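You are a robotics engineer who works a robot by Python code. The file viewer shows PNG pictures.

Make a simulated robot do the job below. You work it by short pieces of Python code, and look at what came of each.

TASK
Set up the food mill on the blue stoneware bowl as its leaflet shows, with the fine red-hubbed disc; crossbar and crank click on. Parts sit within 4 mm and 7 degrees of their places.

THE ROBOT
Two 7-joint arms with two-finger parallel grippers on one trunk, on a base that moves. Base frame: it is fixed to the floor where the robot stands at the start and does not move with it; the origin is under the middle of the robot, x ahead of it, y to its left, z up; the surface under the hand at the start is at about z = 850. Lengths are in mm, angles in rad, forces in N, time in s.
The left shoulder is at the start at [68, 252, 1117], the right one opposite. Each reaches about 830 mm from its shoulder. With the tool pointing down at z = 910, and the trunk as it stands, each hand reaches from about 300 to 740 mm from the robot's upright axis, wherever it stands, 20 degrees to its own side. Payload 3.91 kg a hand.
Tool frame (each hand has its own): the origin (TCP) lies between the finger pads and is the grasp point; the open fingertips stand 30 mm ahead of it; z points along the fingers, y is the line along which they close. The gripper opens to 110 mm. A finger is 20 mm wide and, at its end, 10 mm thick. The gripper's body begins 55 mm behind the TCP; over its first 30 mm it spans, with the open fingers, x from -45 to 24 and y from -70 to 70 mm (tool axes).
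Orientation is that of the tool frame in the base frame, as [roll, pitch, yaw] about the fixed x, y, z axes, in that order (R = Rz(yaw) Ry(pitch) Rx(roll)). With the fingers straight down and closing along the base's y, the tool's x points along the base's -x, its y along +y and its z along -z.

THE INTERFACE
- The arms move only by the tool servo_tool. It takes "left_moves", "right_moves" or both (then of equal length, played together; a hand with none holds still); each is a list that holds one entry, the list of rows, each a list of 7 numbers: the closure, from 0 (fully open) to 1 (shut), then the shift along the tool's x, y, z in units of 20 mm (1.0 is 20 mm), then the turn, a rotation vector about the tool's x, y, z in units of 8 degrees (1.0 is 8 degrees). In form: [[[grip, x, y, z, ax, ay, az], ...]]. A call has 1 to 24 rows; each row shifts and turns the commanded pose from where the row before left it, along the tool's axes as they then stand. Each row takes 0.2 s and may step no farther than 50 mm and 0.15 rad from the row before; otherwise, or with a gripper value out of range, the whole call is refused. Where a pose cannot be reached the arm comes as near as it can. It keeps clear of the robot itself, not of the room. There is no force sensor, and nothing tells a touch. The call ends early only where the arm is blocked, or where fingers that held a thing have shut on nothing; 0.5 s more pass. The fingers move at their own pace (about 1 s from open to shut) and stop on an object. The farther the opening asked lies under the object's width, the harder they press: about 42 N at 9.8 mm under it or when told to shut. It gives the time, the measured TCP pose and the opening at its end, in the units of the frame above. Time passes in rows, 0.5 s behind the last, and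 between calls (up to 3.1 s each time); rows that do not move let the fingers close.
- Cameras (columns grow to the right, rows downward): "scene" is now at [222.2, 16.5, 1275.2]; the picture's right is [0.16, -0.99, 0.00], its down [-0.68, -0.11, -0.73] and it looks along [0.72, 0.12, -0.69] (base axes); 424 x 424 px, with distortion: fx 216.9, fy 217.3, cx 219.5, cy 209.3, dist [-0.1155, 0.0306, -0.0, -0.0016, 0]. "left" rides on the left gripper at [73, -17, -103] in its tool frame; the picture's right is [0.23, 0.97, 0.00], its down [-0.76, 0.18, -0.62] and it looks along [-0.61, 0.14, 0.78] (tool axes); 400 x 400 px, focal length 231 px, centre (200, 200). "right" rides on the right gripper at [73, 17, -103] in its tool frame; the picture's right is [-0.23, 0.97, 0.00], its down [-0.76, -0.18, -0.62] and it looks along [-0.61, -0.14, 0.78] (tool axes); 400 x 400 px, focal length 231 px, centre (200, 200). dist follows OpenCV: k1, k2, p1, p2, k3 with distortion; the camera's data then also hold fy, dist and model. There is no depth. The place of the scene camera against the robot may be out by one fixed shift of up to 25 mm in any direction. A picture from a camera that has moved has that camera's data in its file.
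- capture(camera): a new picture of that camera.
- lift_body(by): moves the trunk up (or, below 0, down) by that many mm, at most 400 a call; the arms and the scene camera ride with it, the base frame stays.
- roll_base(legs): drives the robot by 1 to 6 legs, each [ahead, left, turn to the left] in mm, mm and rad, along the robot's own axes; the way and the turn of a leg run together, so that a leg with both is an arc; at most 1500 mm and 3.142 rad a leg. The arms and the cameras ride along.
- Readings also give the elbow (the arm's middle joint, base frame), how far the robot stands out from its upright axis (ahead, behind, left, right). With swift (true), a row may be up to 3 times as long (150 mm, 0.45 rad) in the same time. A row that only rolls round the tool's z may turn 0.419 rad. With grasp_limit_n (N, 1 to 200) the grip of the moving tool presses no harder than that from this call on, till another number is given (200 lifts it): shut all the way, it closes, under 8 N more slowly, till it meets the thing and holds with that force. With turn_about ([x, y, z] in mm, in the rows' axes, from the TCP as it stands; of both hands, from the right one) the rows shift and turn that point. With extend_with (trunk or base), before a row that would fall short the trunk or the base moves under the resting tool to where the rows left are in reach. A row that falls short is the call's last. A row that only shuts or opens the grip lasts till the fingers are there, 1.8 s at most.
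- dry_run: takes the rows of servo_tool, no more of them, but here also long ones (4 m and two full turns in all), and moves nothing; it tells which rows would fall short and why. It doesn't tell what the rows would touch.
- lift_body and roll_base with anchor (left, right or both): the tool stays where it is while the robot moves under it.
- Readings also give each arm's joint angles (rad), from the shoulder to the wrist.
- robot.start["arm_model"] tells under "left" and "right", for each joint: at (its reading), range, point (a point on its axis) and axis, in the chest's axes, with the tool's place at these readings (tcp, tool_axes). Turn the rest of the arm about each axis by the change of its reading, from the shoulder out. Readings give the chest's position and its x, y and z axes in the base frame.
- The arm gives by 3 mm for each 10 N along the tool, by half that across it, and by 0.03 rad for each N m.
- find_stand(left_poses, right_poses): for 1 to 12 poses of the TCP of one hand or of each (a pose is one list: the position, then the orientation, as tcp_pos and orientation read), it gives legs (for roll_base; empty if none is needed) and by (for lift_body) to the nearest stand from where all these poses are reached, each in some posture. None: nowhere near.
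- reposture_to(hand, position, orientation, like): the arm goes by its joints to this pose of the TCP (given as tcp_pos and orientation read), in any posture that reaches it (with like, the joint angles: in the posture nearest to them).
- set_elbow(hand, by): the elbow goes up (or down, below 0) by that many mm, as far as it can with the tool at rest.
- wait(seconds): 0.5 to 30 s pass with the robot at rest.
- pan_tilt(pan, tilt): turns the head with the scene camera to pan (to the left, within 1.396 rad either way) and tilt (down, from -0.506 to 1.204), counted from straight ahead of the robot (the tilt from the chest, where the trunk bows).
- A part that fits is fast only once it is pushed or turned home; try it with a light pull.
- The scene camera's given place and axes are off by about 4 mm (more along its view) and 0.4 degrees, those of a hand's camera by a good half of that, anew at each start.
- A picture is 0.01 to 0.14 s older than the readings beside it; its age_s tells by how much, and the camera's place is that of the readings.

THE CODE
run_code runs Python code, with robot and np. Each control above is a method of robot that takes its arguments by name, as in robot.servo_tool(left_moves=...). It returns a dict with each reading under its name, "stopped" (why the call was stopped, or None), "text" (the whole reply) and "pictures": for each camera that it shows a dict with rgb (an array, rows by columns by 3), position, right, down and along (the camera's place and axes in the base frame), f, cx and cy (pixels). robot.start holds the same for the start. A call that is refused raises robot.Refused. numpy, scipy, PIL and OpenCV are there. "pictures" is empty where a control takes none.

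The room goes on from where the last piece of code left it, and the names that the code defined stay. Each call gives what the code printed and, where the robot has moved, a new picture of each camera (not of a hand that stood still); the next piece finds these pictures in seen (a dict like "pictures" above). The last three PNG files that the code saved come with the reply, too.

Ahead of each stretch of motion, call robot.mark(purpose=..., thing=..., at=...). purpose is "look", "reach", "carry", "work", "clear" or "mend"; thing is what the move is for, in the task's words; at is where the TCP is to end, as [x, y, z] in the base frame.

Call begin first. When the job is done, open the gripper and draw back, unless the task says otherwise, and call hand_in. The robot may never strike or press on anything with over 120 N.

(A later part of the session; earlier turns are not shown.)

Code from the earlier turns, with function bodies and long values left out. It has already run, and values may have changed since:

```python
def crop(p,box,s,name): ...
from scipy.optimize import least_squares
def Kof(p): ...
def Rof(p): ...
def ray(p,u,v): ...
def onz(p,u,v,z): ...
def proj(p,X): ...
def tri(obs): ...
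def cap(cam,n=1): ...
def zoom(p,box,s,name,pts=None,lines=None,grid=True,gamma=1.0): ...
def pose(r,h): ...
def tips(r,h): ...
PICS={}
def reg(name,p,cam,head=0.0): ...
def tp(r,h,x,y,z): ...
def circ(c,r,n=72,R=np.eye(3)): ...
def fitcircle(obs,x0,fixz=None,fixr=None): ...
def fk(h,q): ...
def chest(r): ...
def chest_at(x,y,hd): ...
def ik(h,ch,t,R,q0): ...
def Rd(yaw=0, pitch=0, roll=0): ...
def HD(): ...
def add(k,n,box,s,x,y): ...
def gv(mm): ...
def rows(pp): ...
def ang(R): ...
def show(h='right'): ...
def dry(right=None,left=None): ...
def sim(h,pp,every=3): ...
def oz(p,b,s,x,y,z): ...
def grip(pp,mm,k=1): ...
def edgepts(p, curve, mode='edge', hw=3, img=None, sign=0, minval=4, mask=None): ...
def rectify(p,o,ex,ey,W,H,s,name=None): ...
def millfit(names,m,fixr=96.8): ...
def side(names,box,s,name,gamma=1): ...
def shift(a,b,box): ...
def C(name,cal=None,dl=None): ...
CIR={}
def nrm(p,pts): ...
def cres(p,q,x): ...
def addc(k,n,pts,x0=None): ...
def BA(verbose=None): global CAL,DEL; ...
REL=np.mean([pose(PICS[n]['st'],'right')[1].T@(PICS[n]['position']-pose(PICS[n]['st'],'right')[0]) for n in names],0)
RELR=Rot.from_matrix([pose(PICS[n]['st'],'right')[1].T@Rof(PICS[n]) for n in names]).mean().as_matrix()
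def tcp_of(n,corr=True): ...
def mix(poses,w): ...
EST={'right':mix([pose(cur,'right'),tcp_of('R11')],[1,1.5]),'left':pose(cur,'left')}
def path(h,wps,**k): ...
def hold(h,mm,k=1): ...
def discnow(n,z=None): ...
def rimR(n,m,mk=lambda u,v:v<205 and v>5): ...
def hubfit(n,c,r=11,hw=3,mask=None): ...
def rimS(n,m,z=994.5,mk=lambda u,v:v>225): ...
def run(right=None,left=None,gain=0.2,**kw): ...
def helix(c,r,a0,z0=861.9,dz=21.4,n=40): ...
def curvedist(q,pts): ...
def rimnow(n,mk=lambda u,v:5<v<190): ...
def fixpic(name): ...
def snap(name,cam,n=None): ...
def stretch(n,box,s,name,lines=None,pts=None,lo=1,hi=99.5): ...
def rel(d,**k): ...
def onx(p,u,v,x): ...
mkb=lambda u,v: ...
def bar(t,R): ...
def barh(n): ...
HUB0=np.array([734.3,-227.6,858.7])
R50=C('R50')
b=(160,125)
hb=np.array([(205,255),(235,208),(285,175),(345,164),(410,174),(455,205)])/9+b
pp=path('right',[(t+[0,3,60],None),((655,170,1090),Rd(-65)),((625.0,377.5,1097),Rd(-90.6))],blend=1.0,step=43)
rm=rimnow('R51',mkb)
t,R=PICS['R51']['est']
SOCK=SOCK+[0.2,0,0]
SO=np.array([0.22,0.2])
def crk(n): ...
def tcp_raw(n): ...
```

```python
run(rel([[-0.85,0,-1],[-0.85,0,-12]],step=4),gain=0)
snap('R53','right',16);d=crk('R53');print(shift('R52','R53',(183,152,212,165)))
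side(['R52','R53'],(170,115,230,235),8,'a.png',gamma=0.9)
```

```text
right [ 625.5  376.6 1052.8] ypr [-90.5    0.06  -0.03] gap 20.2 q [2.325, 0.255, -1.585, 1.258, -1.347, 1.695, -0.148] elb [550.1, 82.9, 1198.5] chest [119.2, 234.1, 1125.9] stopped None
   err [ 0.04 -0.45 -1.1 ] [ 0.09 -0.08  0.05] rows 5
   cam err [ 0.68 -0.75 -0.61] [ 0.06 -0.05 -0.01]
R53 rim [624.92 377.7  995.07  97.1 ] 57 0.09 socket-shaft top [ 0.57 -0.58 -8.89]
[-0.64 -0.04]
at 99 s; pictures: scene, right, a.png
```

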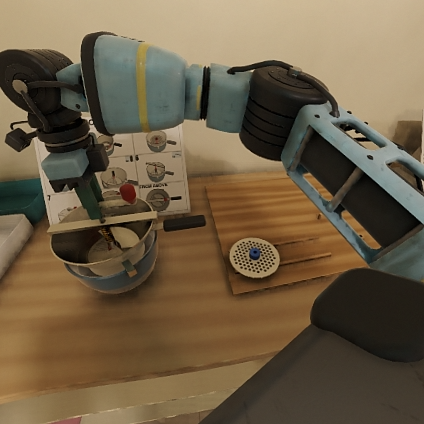

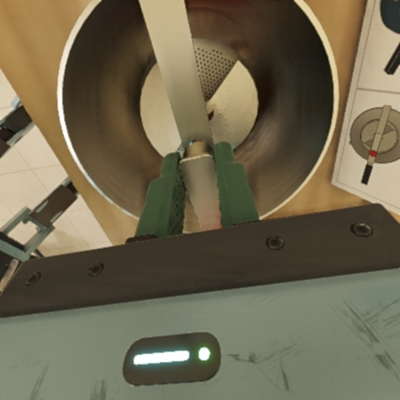

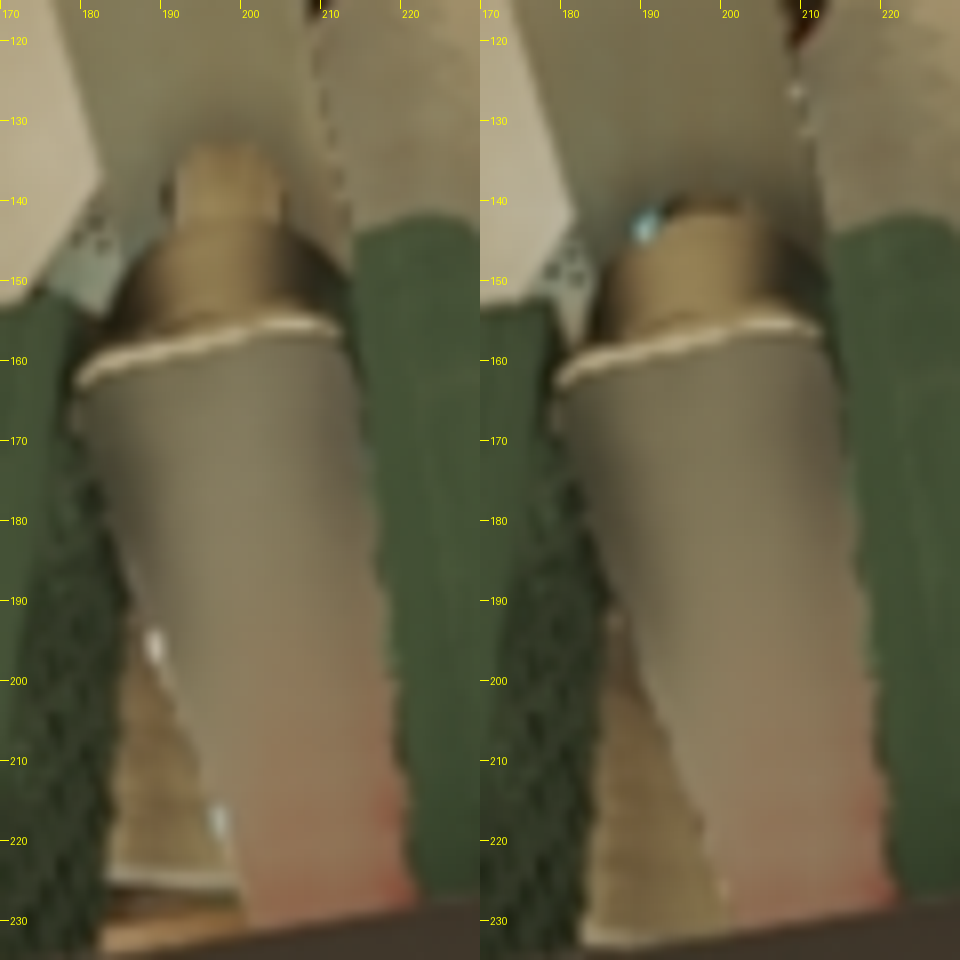

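```python
robot.mark(purpose='work',thing='crank',at=[625,377.5,1048])
z0=EST['right'][0][2]-d[2]   # commanded height at which the socket's mouth is level with the tip
run(rel([-0.3,0.35,-7],n=3),gain=0)
snap('R54','right',12);d=crk('R54');give=d[2]-(EST['right'][0][2]-z0);print('give',give)
pp=rel([0,0,-(8-give)],n=3,ease=False);pp+=[pp[-1]]
run(pp,gain=0)
snap('R55','right',12);snap('S55','scene');snap('L55','left');d=crk('R55');give=d[2]-(EST['right'][0][2]-z0);print('give',give)
print(rimS('S55',[624,376],mk=lambda u,v:v>238))
side(['R53','R54','R55'],(170,115,230,235),5.8,'a.png',gamma=0.9)
zoom(C('S55'),(45,160,175,290),8,'b.png',gamma=0.8)
```

```text
right [ 626.   377.  1048.9] ypr [-90.5   -0.06  -0.15] gap 20.2 q [2.316, 0.257, -1.588, 1.265, -1.354, 1.686, -0.145] elb [551.0, 80.7, 1196.4] chest [118.9, 234.0, 1126.0] stopped None
   err [ 0.84 -0.4   2.  ] [0.21 0.03 0.05] rows 3
   cam err [-0.19 -0.91  1.65] [ 0.01 -0.08  0.05]
R54 rim [624.6  377.82 993.48  97.1 ] 55 0.09 socket-shaft top [  0.58  -0.33 -14.3 ]
give 1.592305972626491
right [ 624.6  378.4 1047.6] ypr [-90.5   -0.06   0.32] gap 20.2 q [2.314, 0.258, -1.588, 1.272, -1.36, 1.682, -0.141] elb [552.1, 82.7, 1195.0] chest [119.0, 234.5, 1126.3] stopped None
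   err [-0.56  1.    7.11] [ 0.2  -0.44  0.05] rows 4
   cam err [-0.18 -1.46  6.82] [ 0.26 -0.47 -0.01]
R55 rim [625.64 378.03 987.17  97.1 ] 55 0.09 socket-shaft top [ -0.21  -0.46 -14.4 ]
give 7.901758289781355
(array([624.76, 377.46, 994.5 ,  97.  ]), np.float64(0.3585477739077417))
at 101 s; pictures: scene, right, a.png, b.png
```

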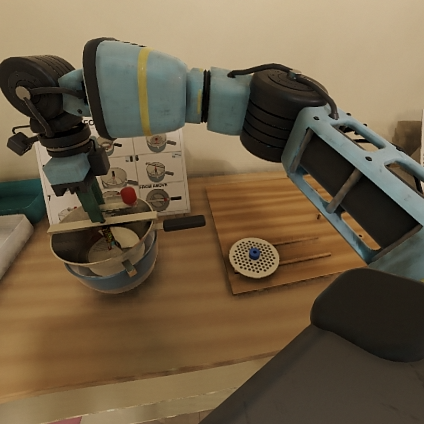

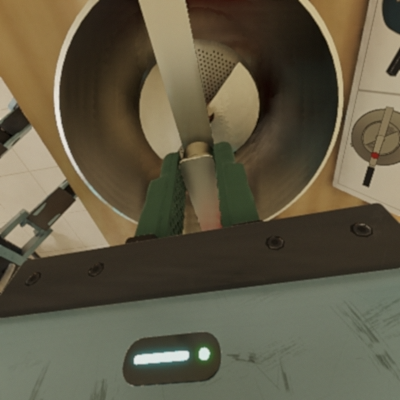

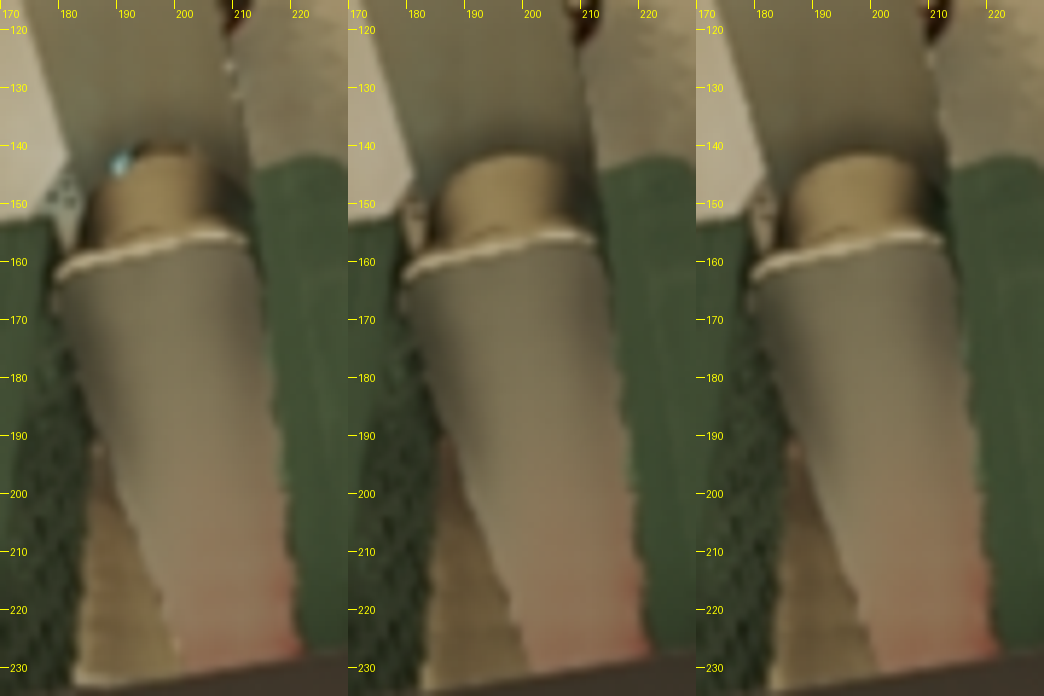

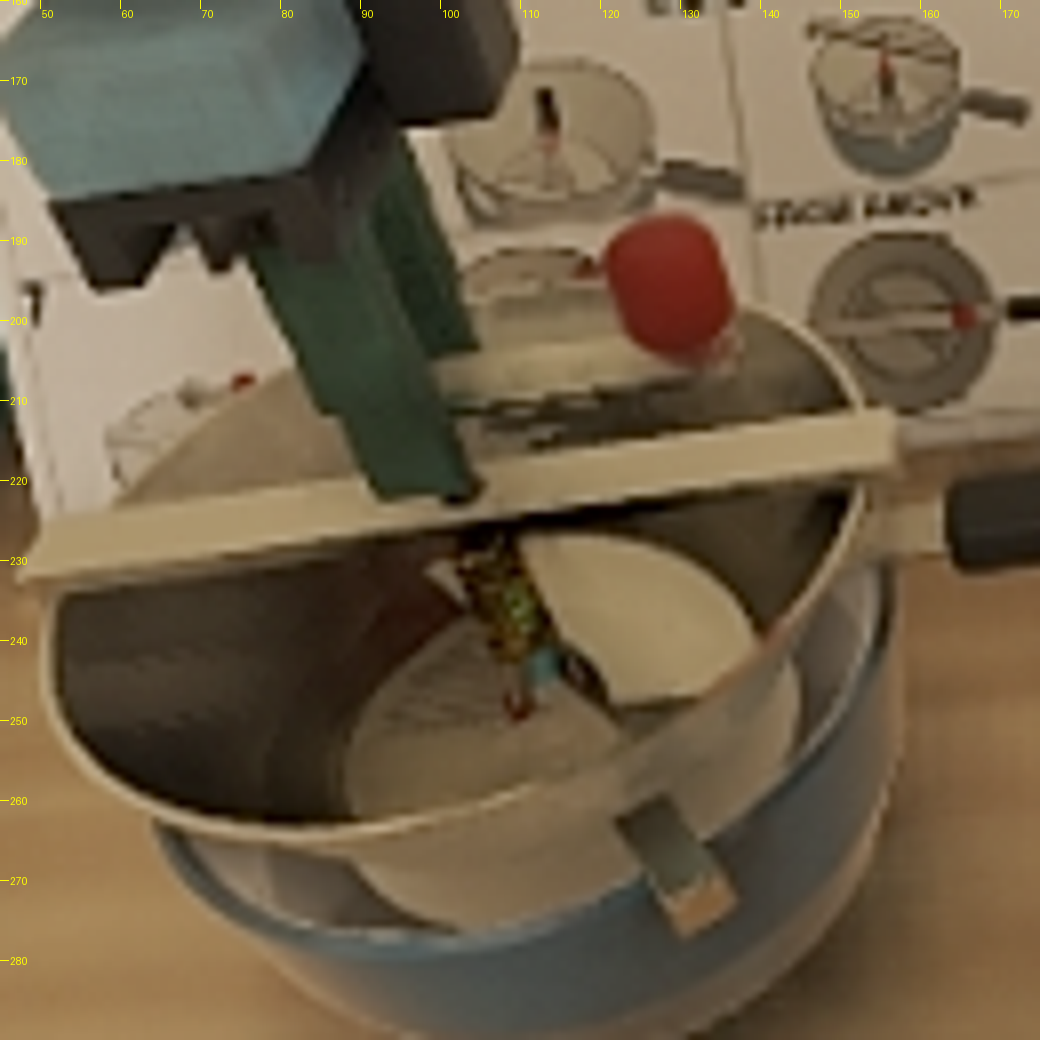

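```python
run(rel([0,0,give+3],n=4),gain=0)
snap('R56','right',12);snap('S56','scene');snap('L56','left');d=crk('R56');print('give',d[2]-(EST['right'][0][2]-z0))
def blades(n):
    p=C(n);t,R=PICS[n]['est'];s=t+R@SOCK;c=np.array([s[0],s[1],s[2]+14.3-107.3]);I=p['rgb'].astype(float).mean(2)
    mk=lambda u,v:(u<155 or u>240) and 70<v<135
    x=c.copy()
    for it in range(2):
        E=[edgepts(p,helix(x,55.8,a0,z0=x[2],n=60),hw=3,img=I,mask=mk,sign=-1) for a0 in(88.8,268.8)]
        f=lambda x:np.concatenate([curvedist(proj(p,helix(x[:2],55.8,a0,z0=x[2],n=400)),e) for a0,e in zip((88.8,268.8),E)])
        r=least_squares(f,x,diff_step=1e-4,loss='soft_l1',f_scale=0.3);x=r.x
    print(n,'blades - socket',x-s,len(r.fun),r.fun.std().round(2))
for n in('R53','R54','R55','R56'):blades(n)
print('scene: spring',shift('S55','S56',(98,228,125,252)),'rim',shift('S55','S56',(45,245,85,270)),'knob',shift('S55','S56',(118,184,140,207)))
side(['R55','R56'],(130,25,270,175),3.7,'a.png',gamma=0.9)
side(['S55','S56'],(85,180,150,270),8,'b.png',gamma=0.8)
```

```text
right [ 624.7  377.9 1050. ] ypr [-90.5   -0.06  -0.03] gap 20.2 q [2.318, 0.257, -1.585, 1.269, -1.356, 1.689, -0.143] elb [547.4, 81.5, 1197.2] chest [120.7, 233.7, 1124.8] stopped None
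   err [-0.46  0.5  -1.39] [ 0.2  -0.08  0.05] rows 4
   cam err [-0.14 -0.46 -1.98] [ 0.15 -0.22  0.04]
R56 rim [624.98 378.11 996.59  97.1 ] 57 0.12 socket-shaft top [  0.27  -0.57 -12.92]
give -1.5224226796600533
R53 blades - socket [ -0.46   1.27 -99.57] 61 0.19
R54 blades - socket [ -0.48   0.88 -94.23] 59 0.16
R55 blades - socket [  0.22   0.9  -94.17] 59 0.14
R56 blades - socket [ -0.27   0.92 -94.15] 59 0.16
scene: spring [-0.09 -0.53] rim [-0.16  0.04] knob [ 0.02 -0.74]
at 102 s; pictures: scene, a.png, b.png
```

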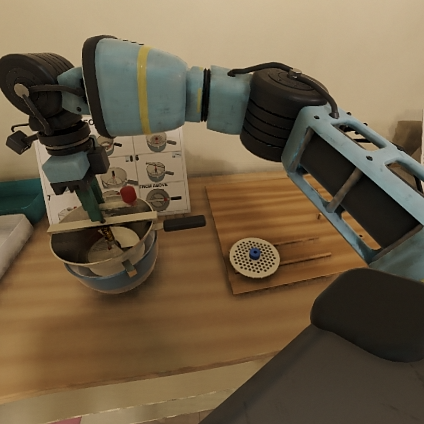

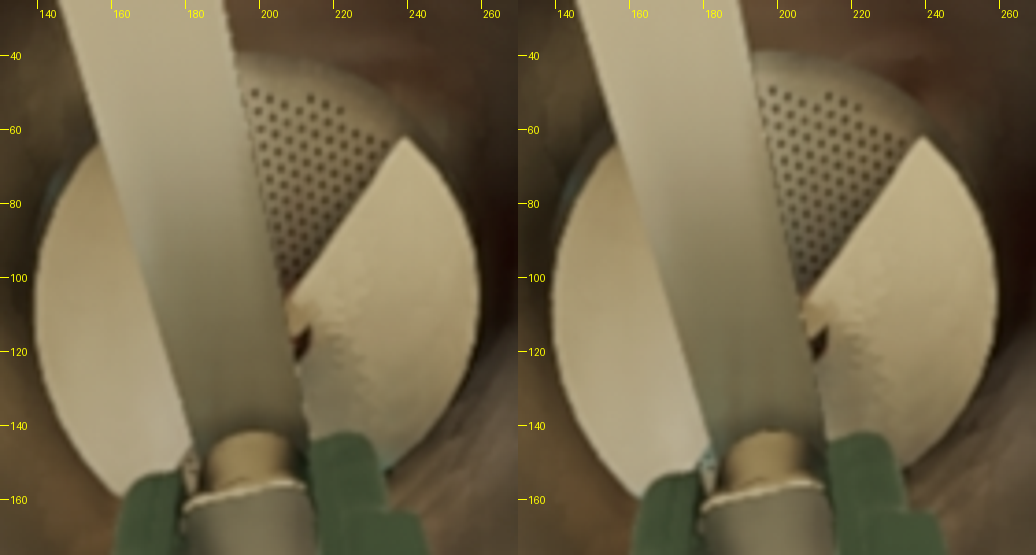

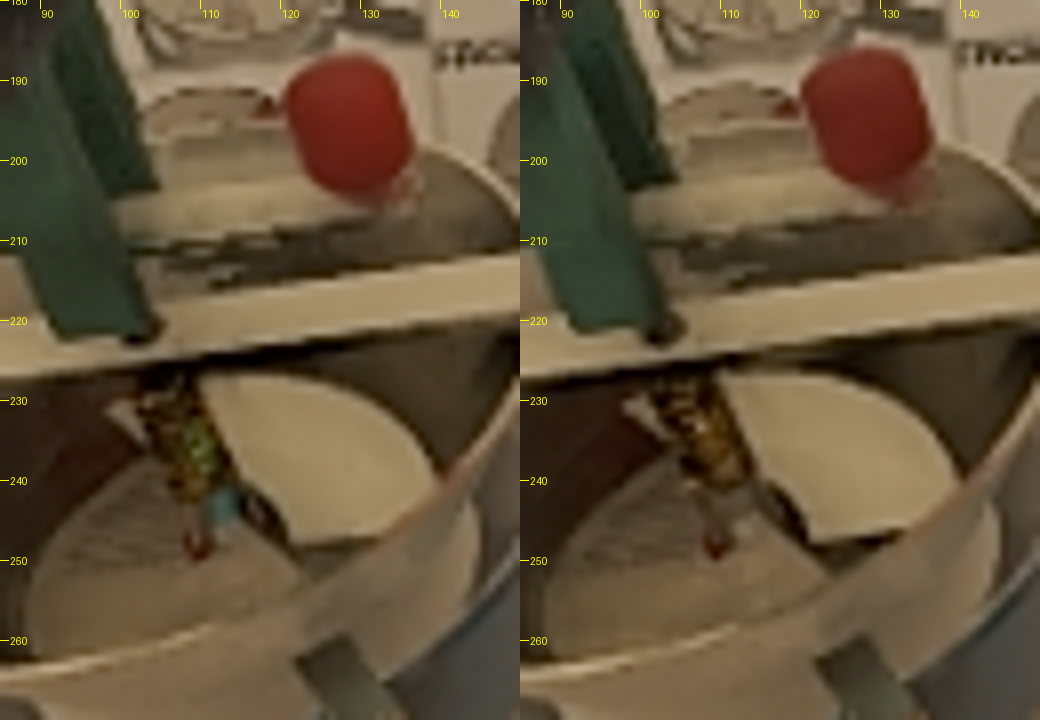

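```python
run(rel([0,0.2,-3.2],n=2),gain=0)
snap('R57','right',12);crk('R57');blades('R57')
robot.mark(purpose='clear',thing='crank',at=[545,170,1135])
run(hold('right',56))
snap('R58','right',12)
t,R=EST['right']
run(path('right',[(t+[0,0,55],None,70),(t+[-3,-15,78],None,80)],step=32))
snap('R59','right',16);snap('S59','scene')
rm=rimnow('R59',lambda u,v:5<v<150 and (u<120 or u>250))
zoom(C('R59'),(70,0,330,240),4,'a.png',gamma=0.9)
```

```text
right [ 625.4  377.8 1047.2] ypr [-90.5   -0.06   0.03] gap 20.2 q [2.314, 0.258, -1.587, 1.272, -1.358, 1.686, -0.141] elb [549.7, 82.1, 1197.4] chest [120.6, 233.7, 1125.0] stopped None
   err [ 0.24  0.2  -0.99] [ 0.2  -0.15  0.05] rows 2
   cam err [-0.73  0.44 -1.1 ] [ 0.16 -0.26  0.07]
R57 rim [625.03 378.15 994.73  97.1 ] 55 0.09 socket-shaft top [  0.26  -0.41 -14.26]
R57 blades - socket [ -0.2    0.89 -94.24] 59 0.15
right [ 625.2  377.8 1047.3] ypr [-90.56  -0.     0.15] gap 56.3 q [2.316, 0.258, -1.587, 1.274, -1.36, 1.684, -0.14] elb [549.7, 82.1, 1197.4] chest [120.5, 233.7, 1124.9] stopped None
   err [ 0.04  0.2  -0.89] [ 0.14 -0.26 -0.  ] rows 1
   cam err [-0.92  0.45 -0.94] [ 0.16 -0.37  0.09]
right [ 620.9  364.3 1124.4] ypr [-90.62  -0.11   0.15] gap 80.4 q [2.424, 0.257, -1.524, 1.211, -1.293, 1.813, -0.168] elb [540.7, 79.0, 1230.2] chest [120.5, 233.8, 1124.9] stopped None
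   err [-1.15  1.63 -1.61] [ 0.23 -0.2  -0.07] rows 4
   cam err [-1.78  0.25 -0.6 ] [ 0.24 -0.34 -0.18]
R59 rim 48 [625.6  377.29 994.57  97.1 ] 0.07
at 105 s; pictures: scene, right, a.png
```

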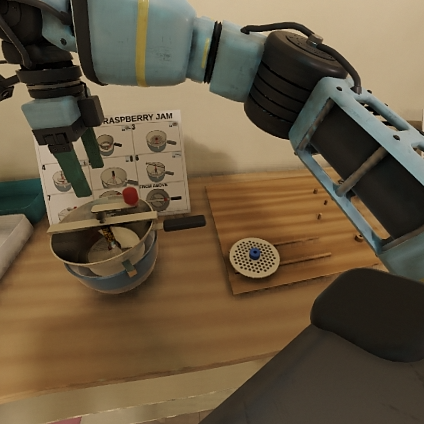

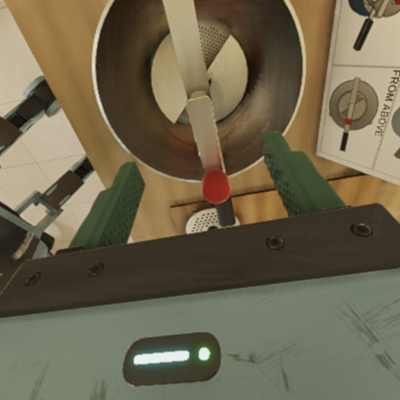

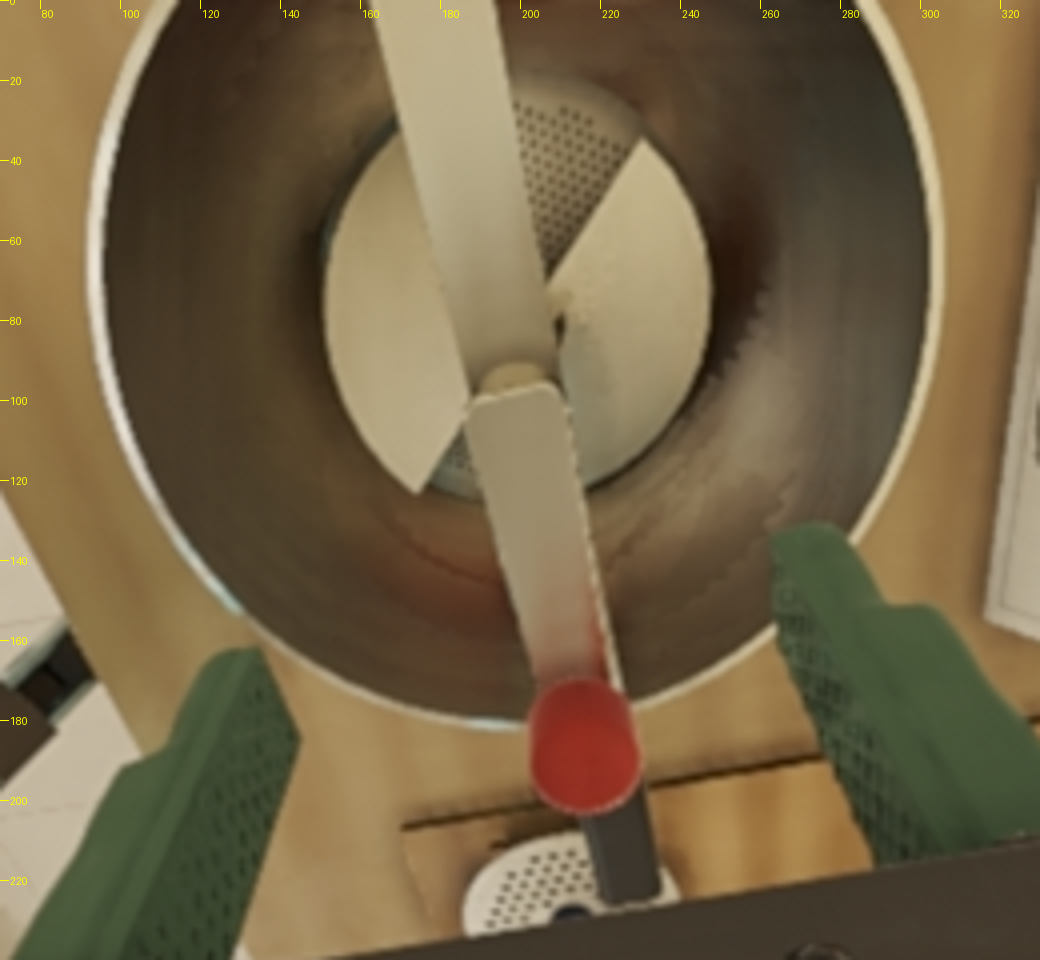

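```python
robot.mark(purpose='clear',thing='food mill',at=[590,90,1135])
run(path('right',[((590,90,1135),None,110)],step=42))
snap('S60','scene');snap('L60','left');snap('R60','right')
print('mill',rimS('S60',[624,376],mk=lambda u,v:v>238),'bowl',CIR['bowl']['x'])
print('bowl shift px',shift('S3','S60',(85,283,130,300)),shift('L11','L60',(70,85,95,135)),'blue disc',shift('S3','S60',(228,240,278,282)),'board',shift('S3','S60',(215,275,260,305)),'leaflet',shift('S3','S60',(30,120,100,165)))
print('knob',tri([(C('R59'),70+585/4,762/4),(C('S60'),128,190)]))
zoom(C('S60'),(35,165,215,305),5.8,'a.png',gamma=0.8,lines=[circ(CIR['bowl']['x'][:3],92.5)[26:48]])
```

```text
right [ 590.7   90.6 1133.7] ypr [-90.56  -0.17   0.15] gap 108.9 q [2.578, 1.058, -1.553, 1.909, -1.168, 1.908, -0.237] elb [496.6, -182.2, 1212.0] chest [120.4, 233.6, 1125.3] stopped None
   err [ 0.7  0.6 -1.3] [ 0.24 -0.14  0.01] rows 9
   cam err [-0.05 -1.11 -1.33] [ 0.3  -0.27 -0.07]
mill (array([625.01, 377.85, 994.5 ,  97.  ]), np.float64(0.15483902374649164)) bowl [624.68 377.18 947.17  90.17]
bowl shift px [-0.    0.02] [ 0.06 -0.26] blue disc [-0.38  0.16] board [-0.76  0.44] leaflet [0.03 0.15]
knob (array([ 625.92,  313.32, 1062.47]), [array([0.5 , 0.59]), array([-0.26,  0.3 ])])
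at 107 s; pictures: scene, right, a.png
```

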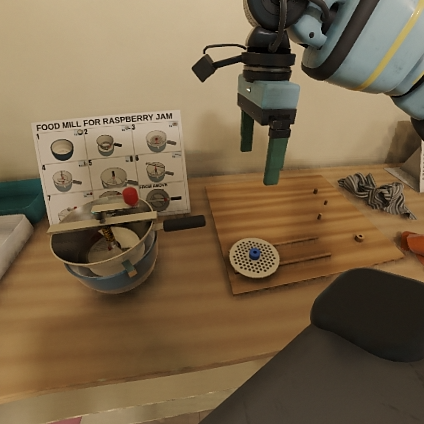

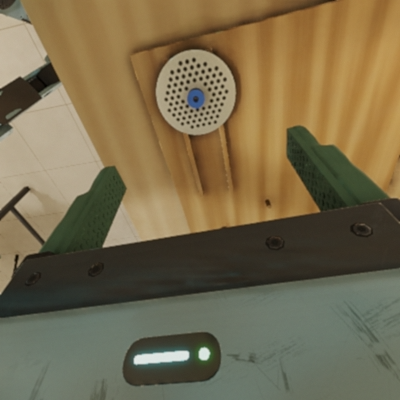

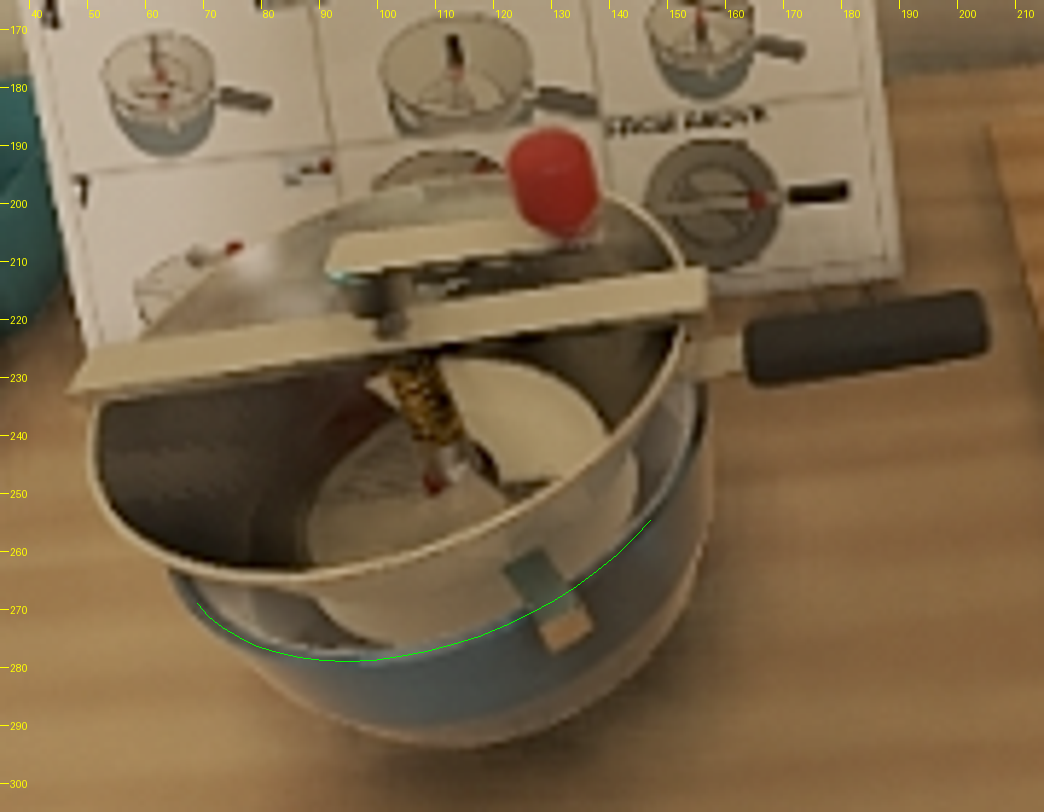

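Request:
hand_in()

```text
Handed in.
```

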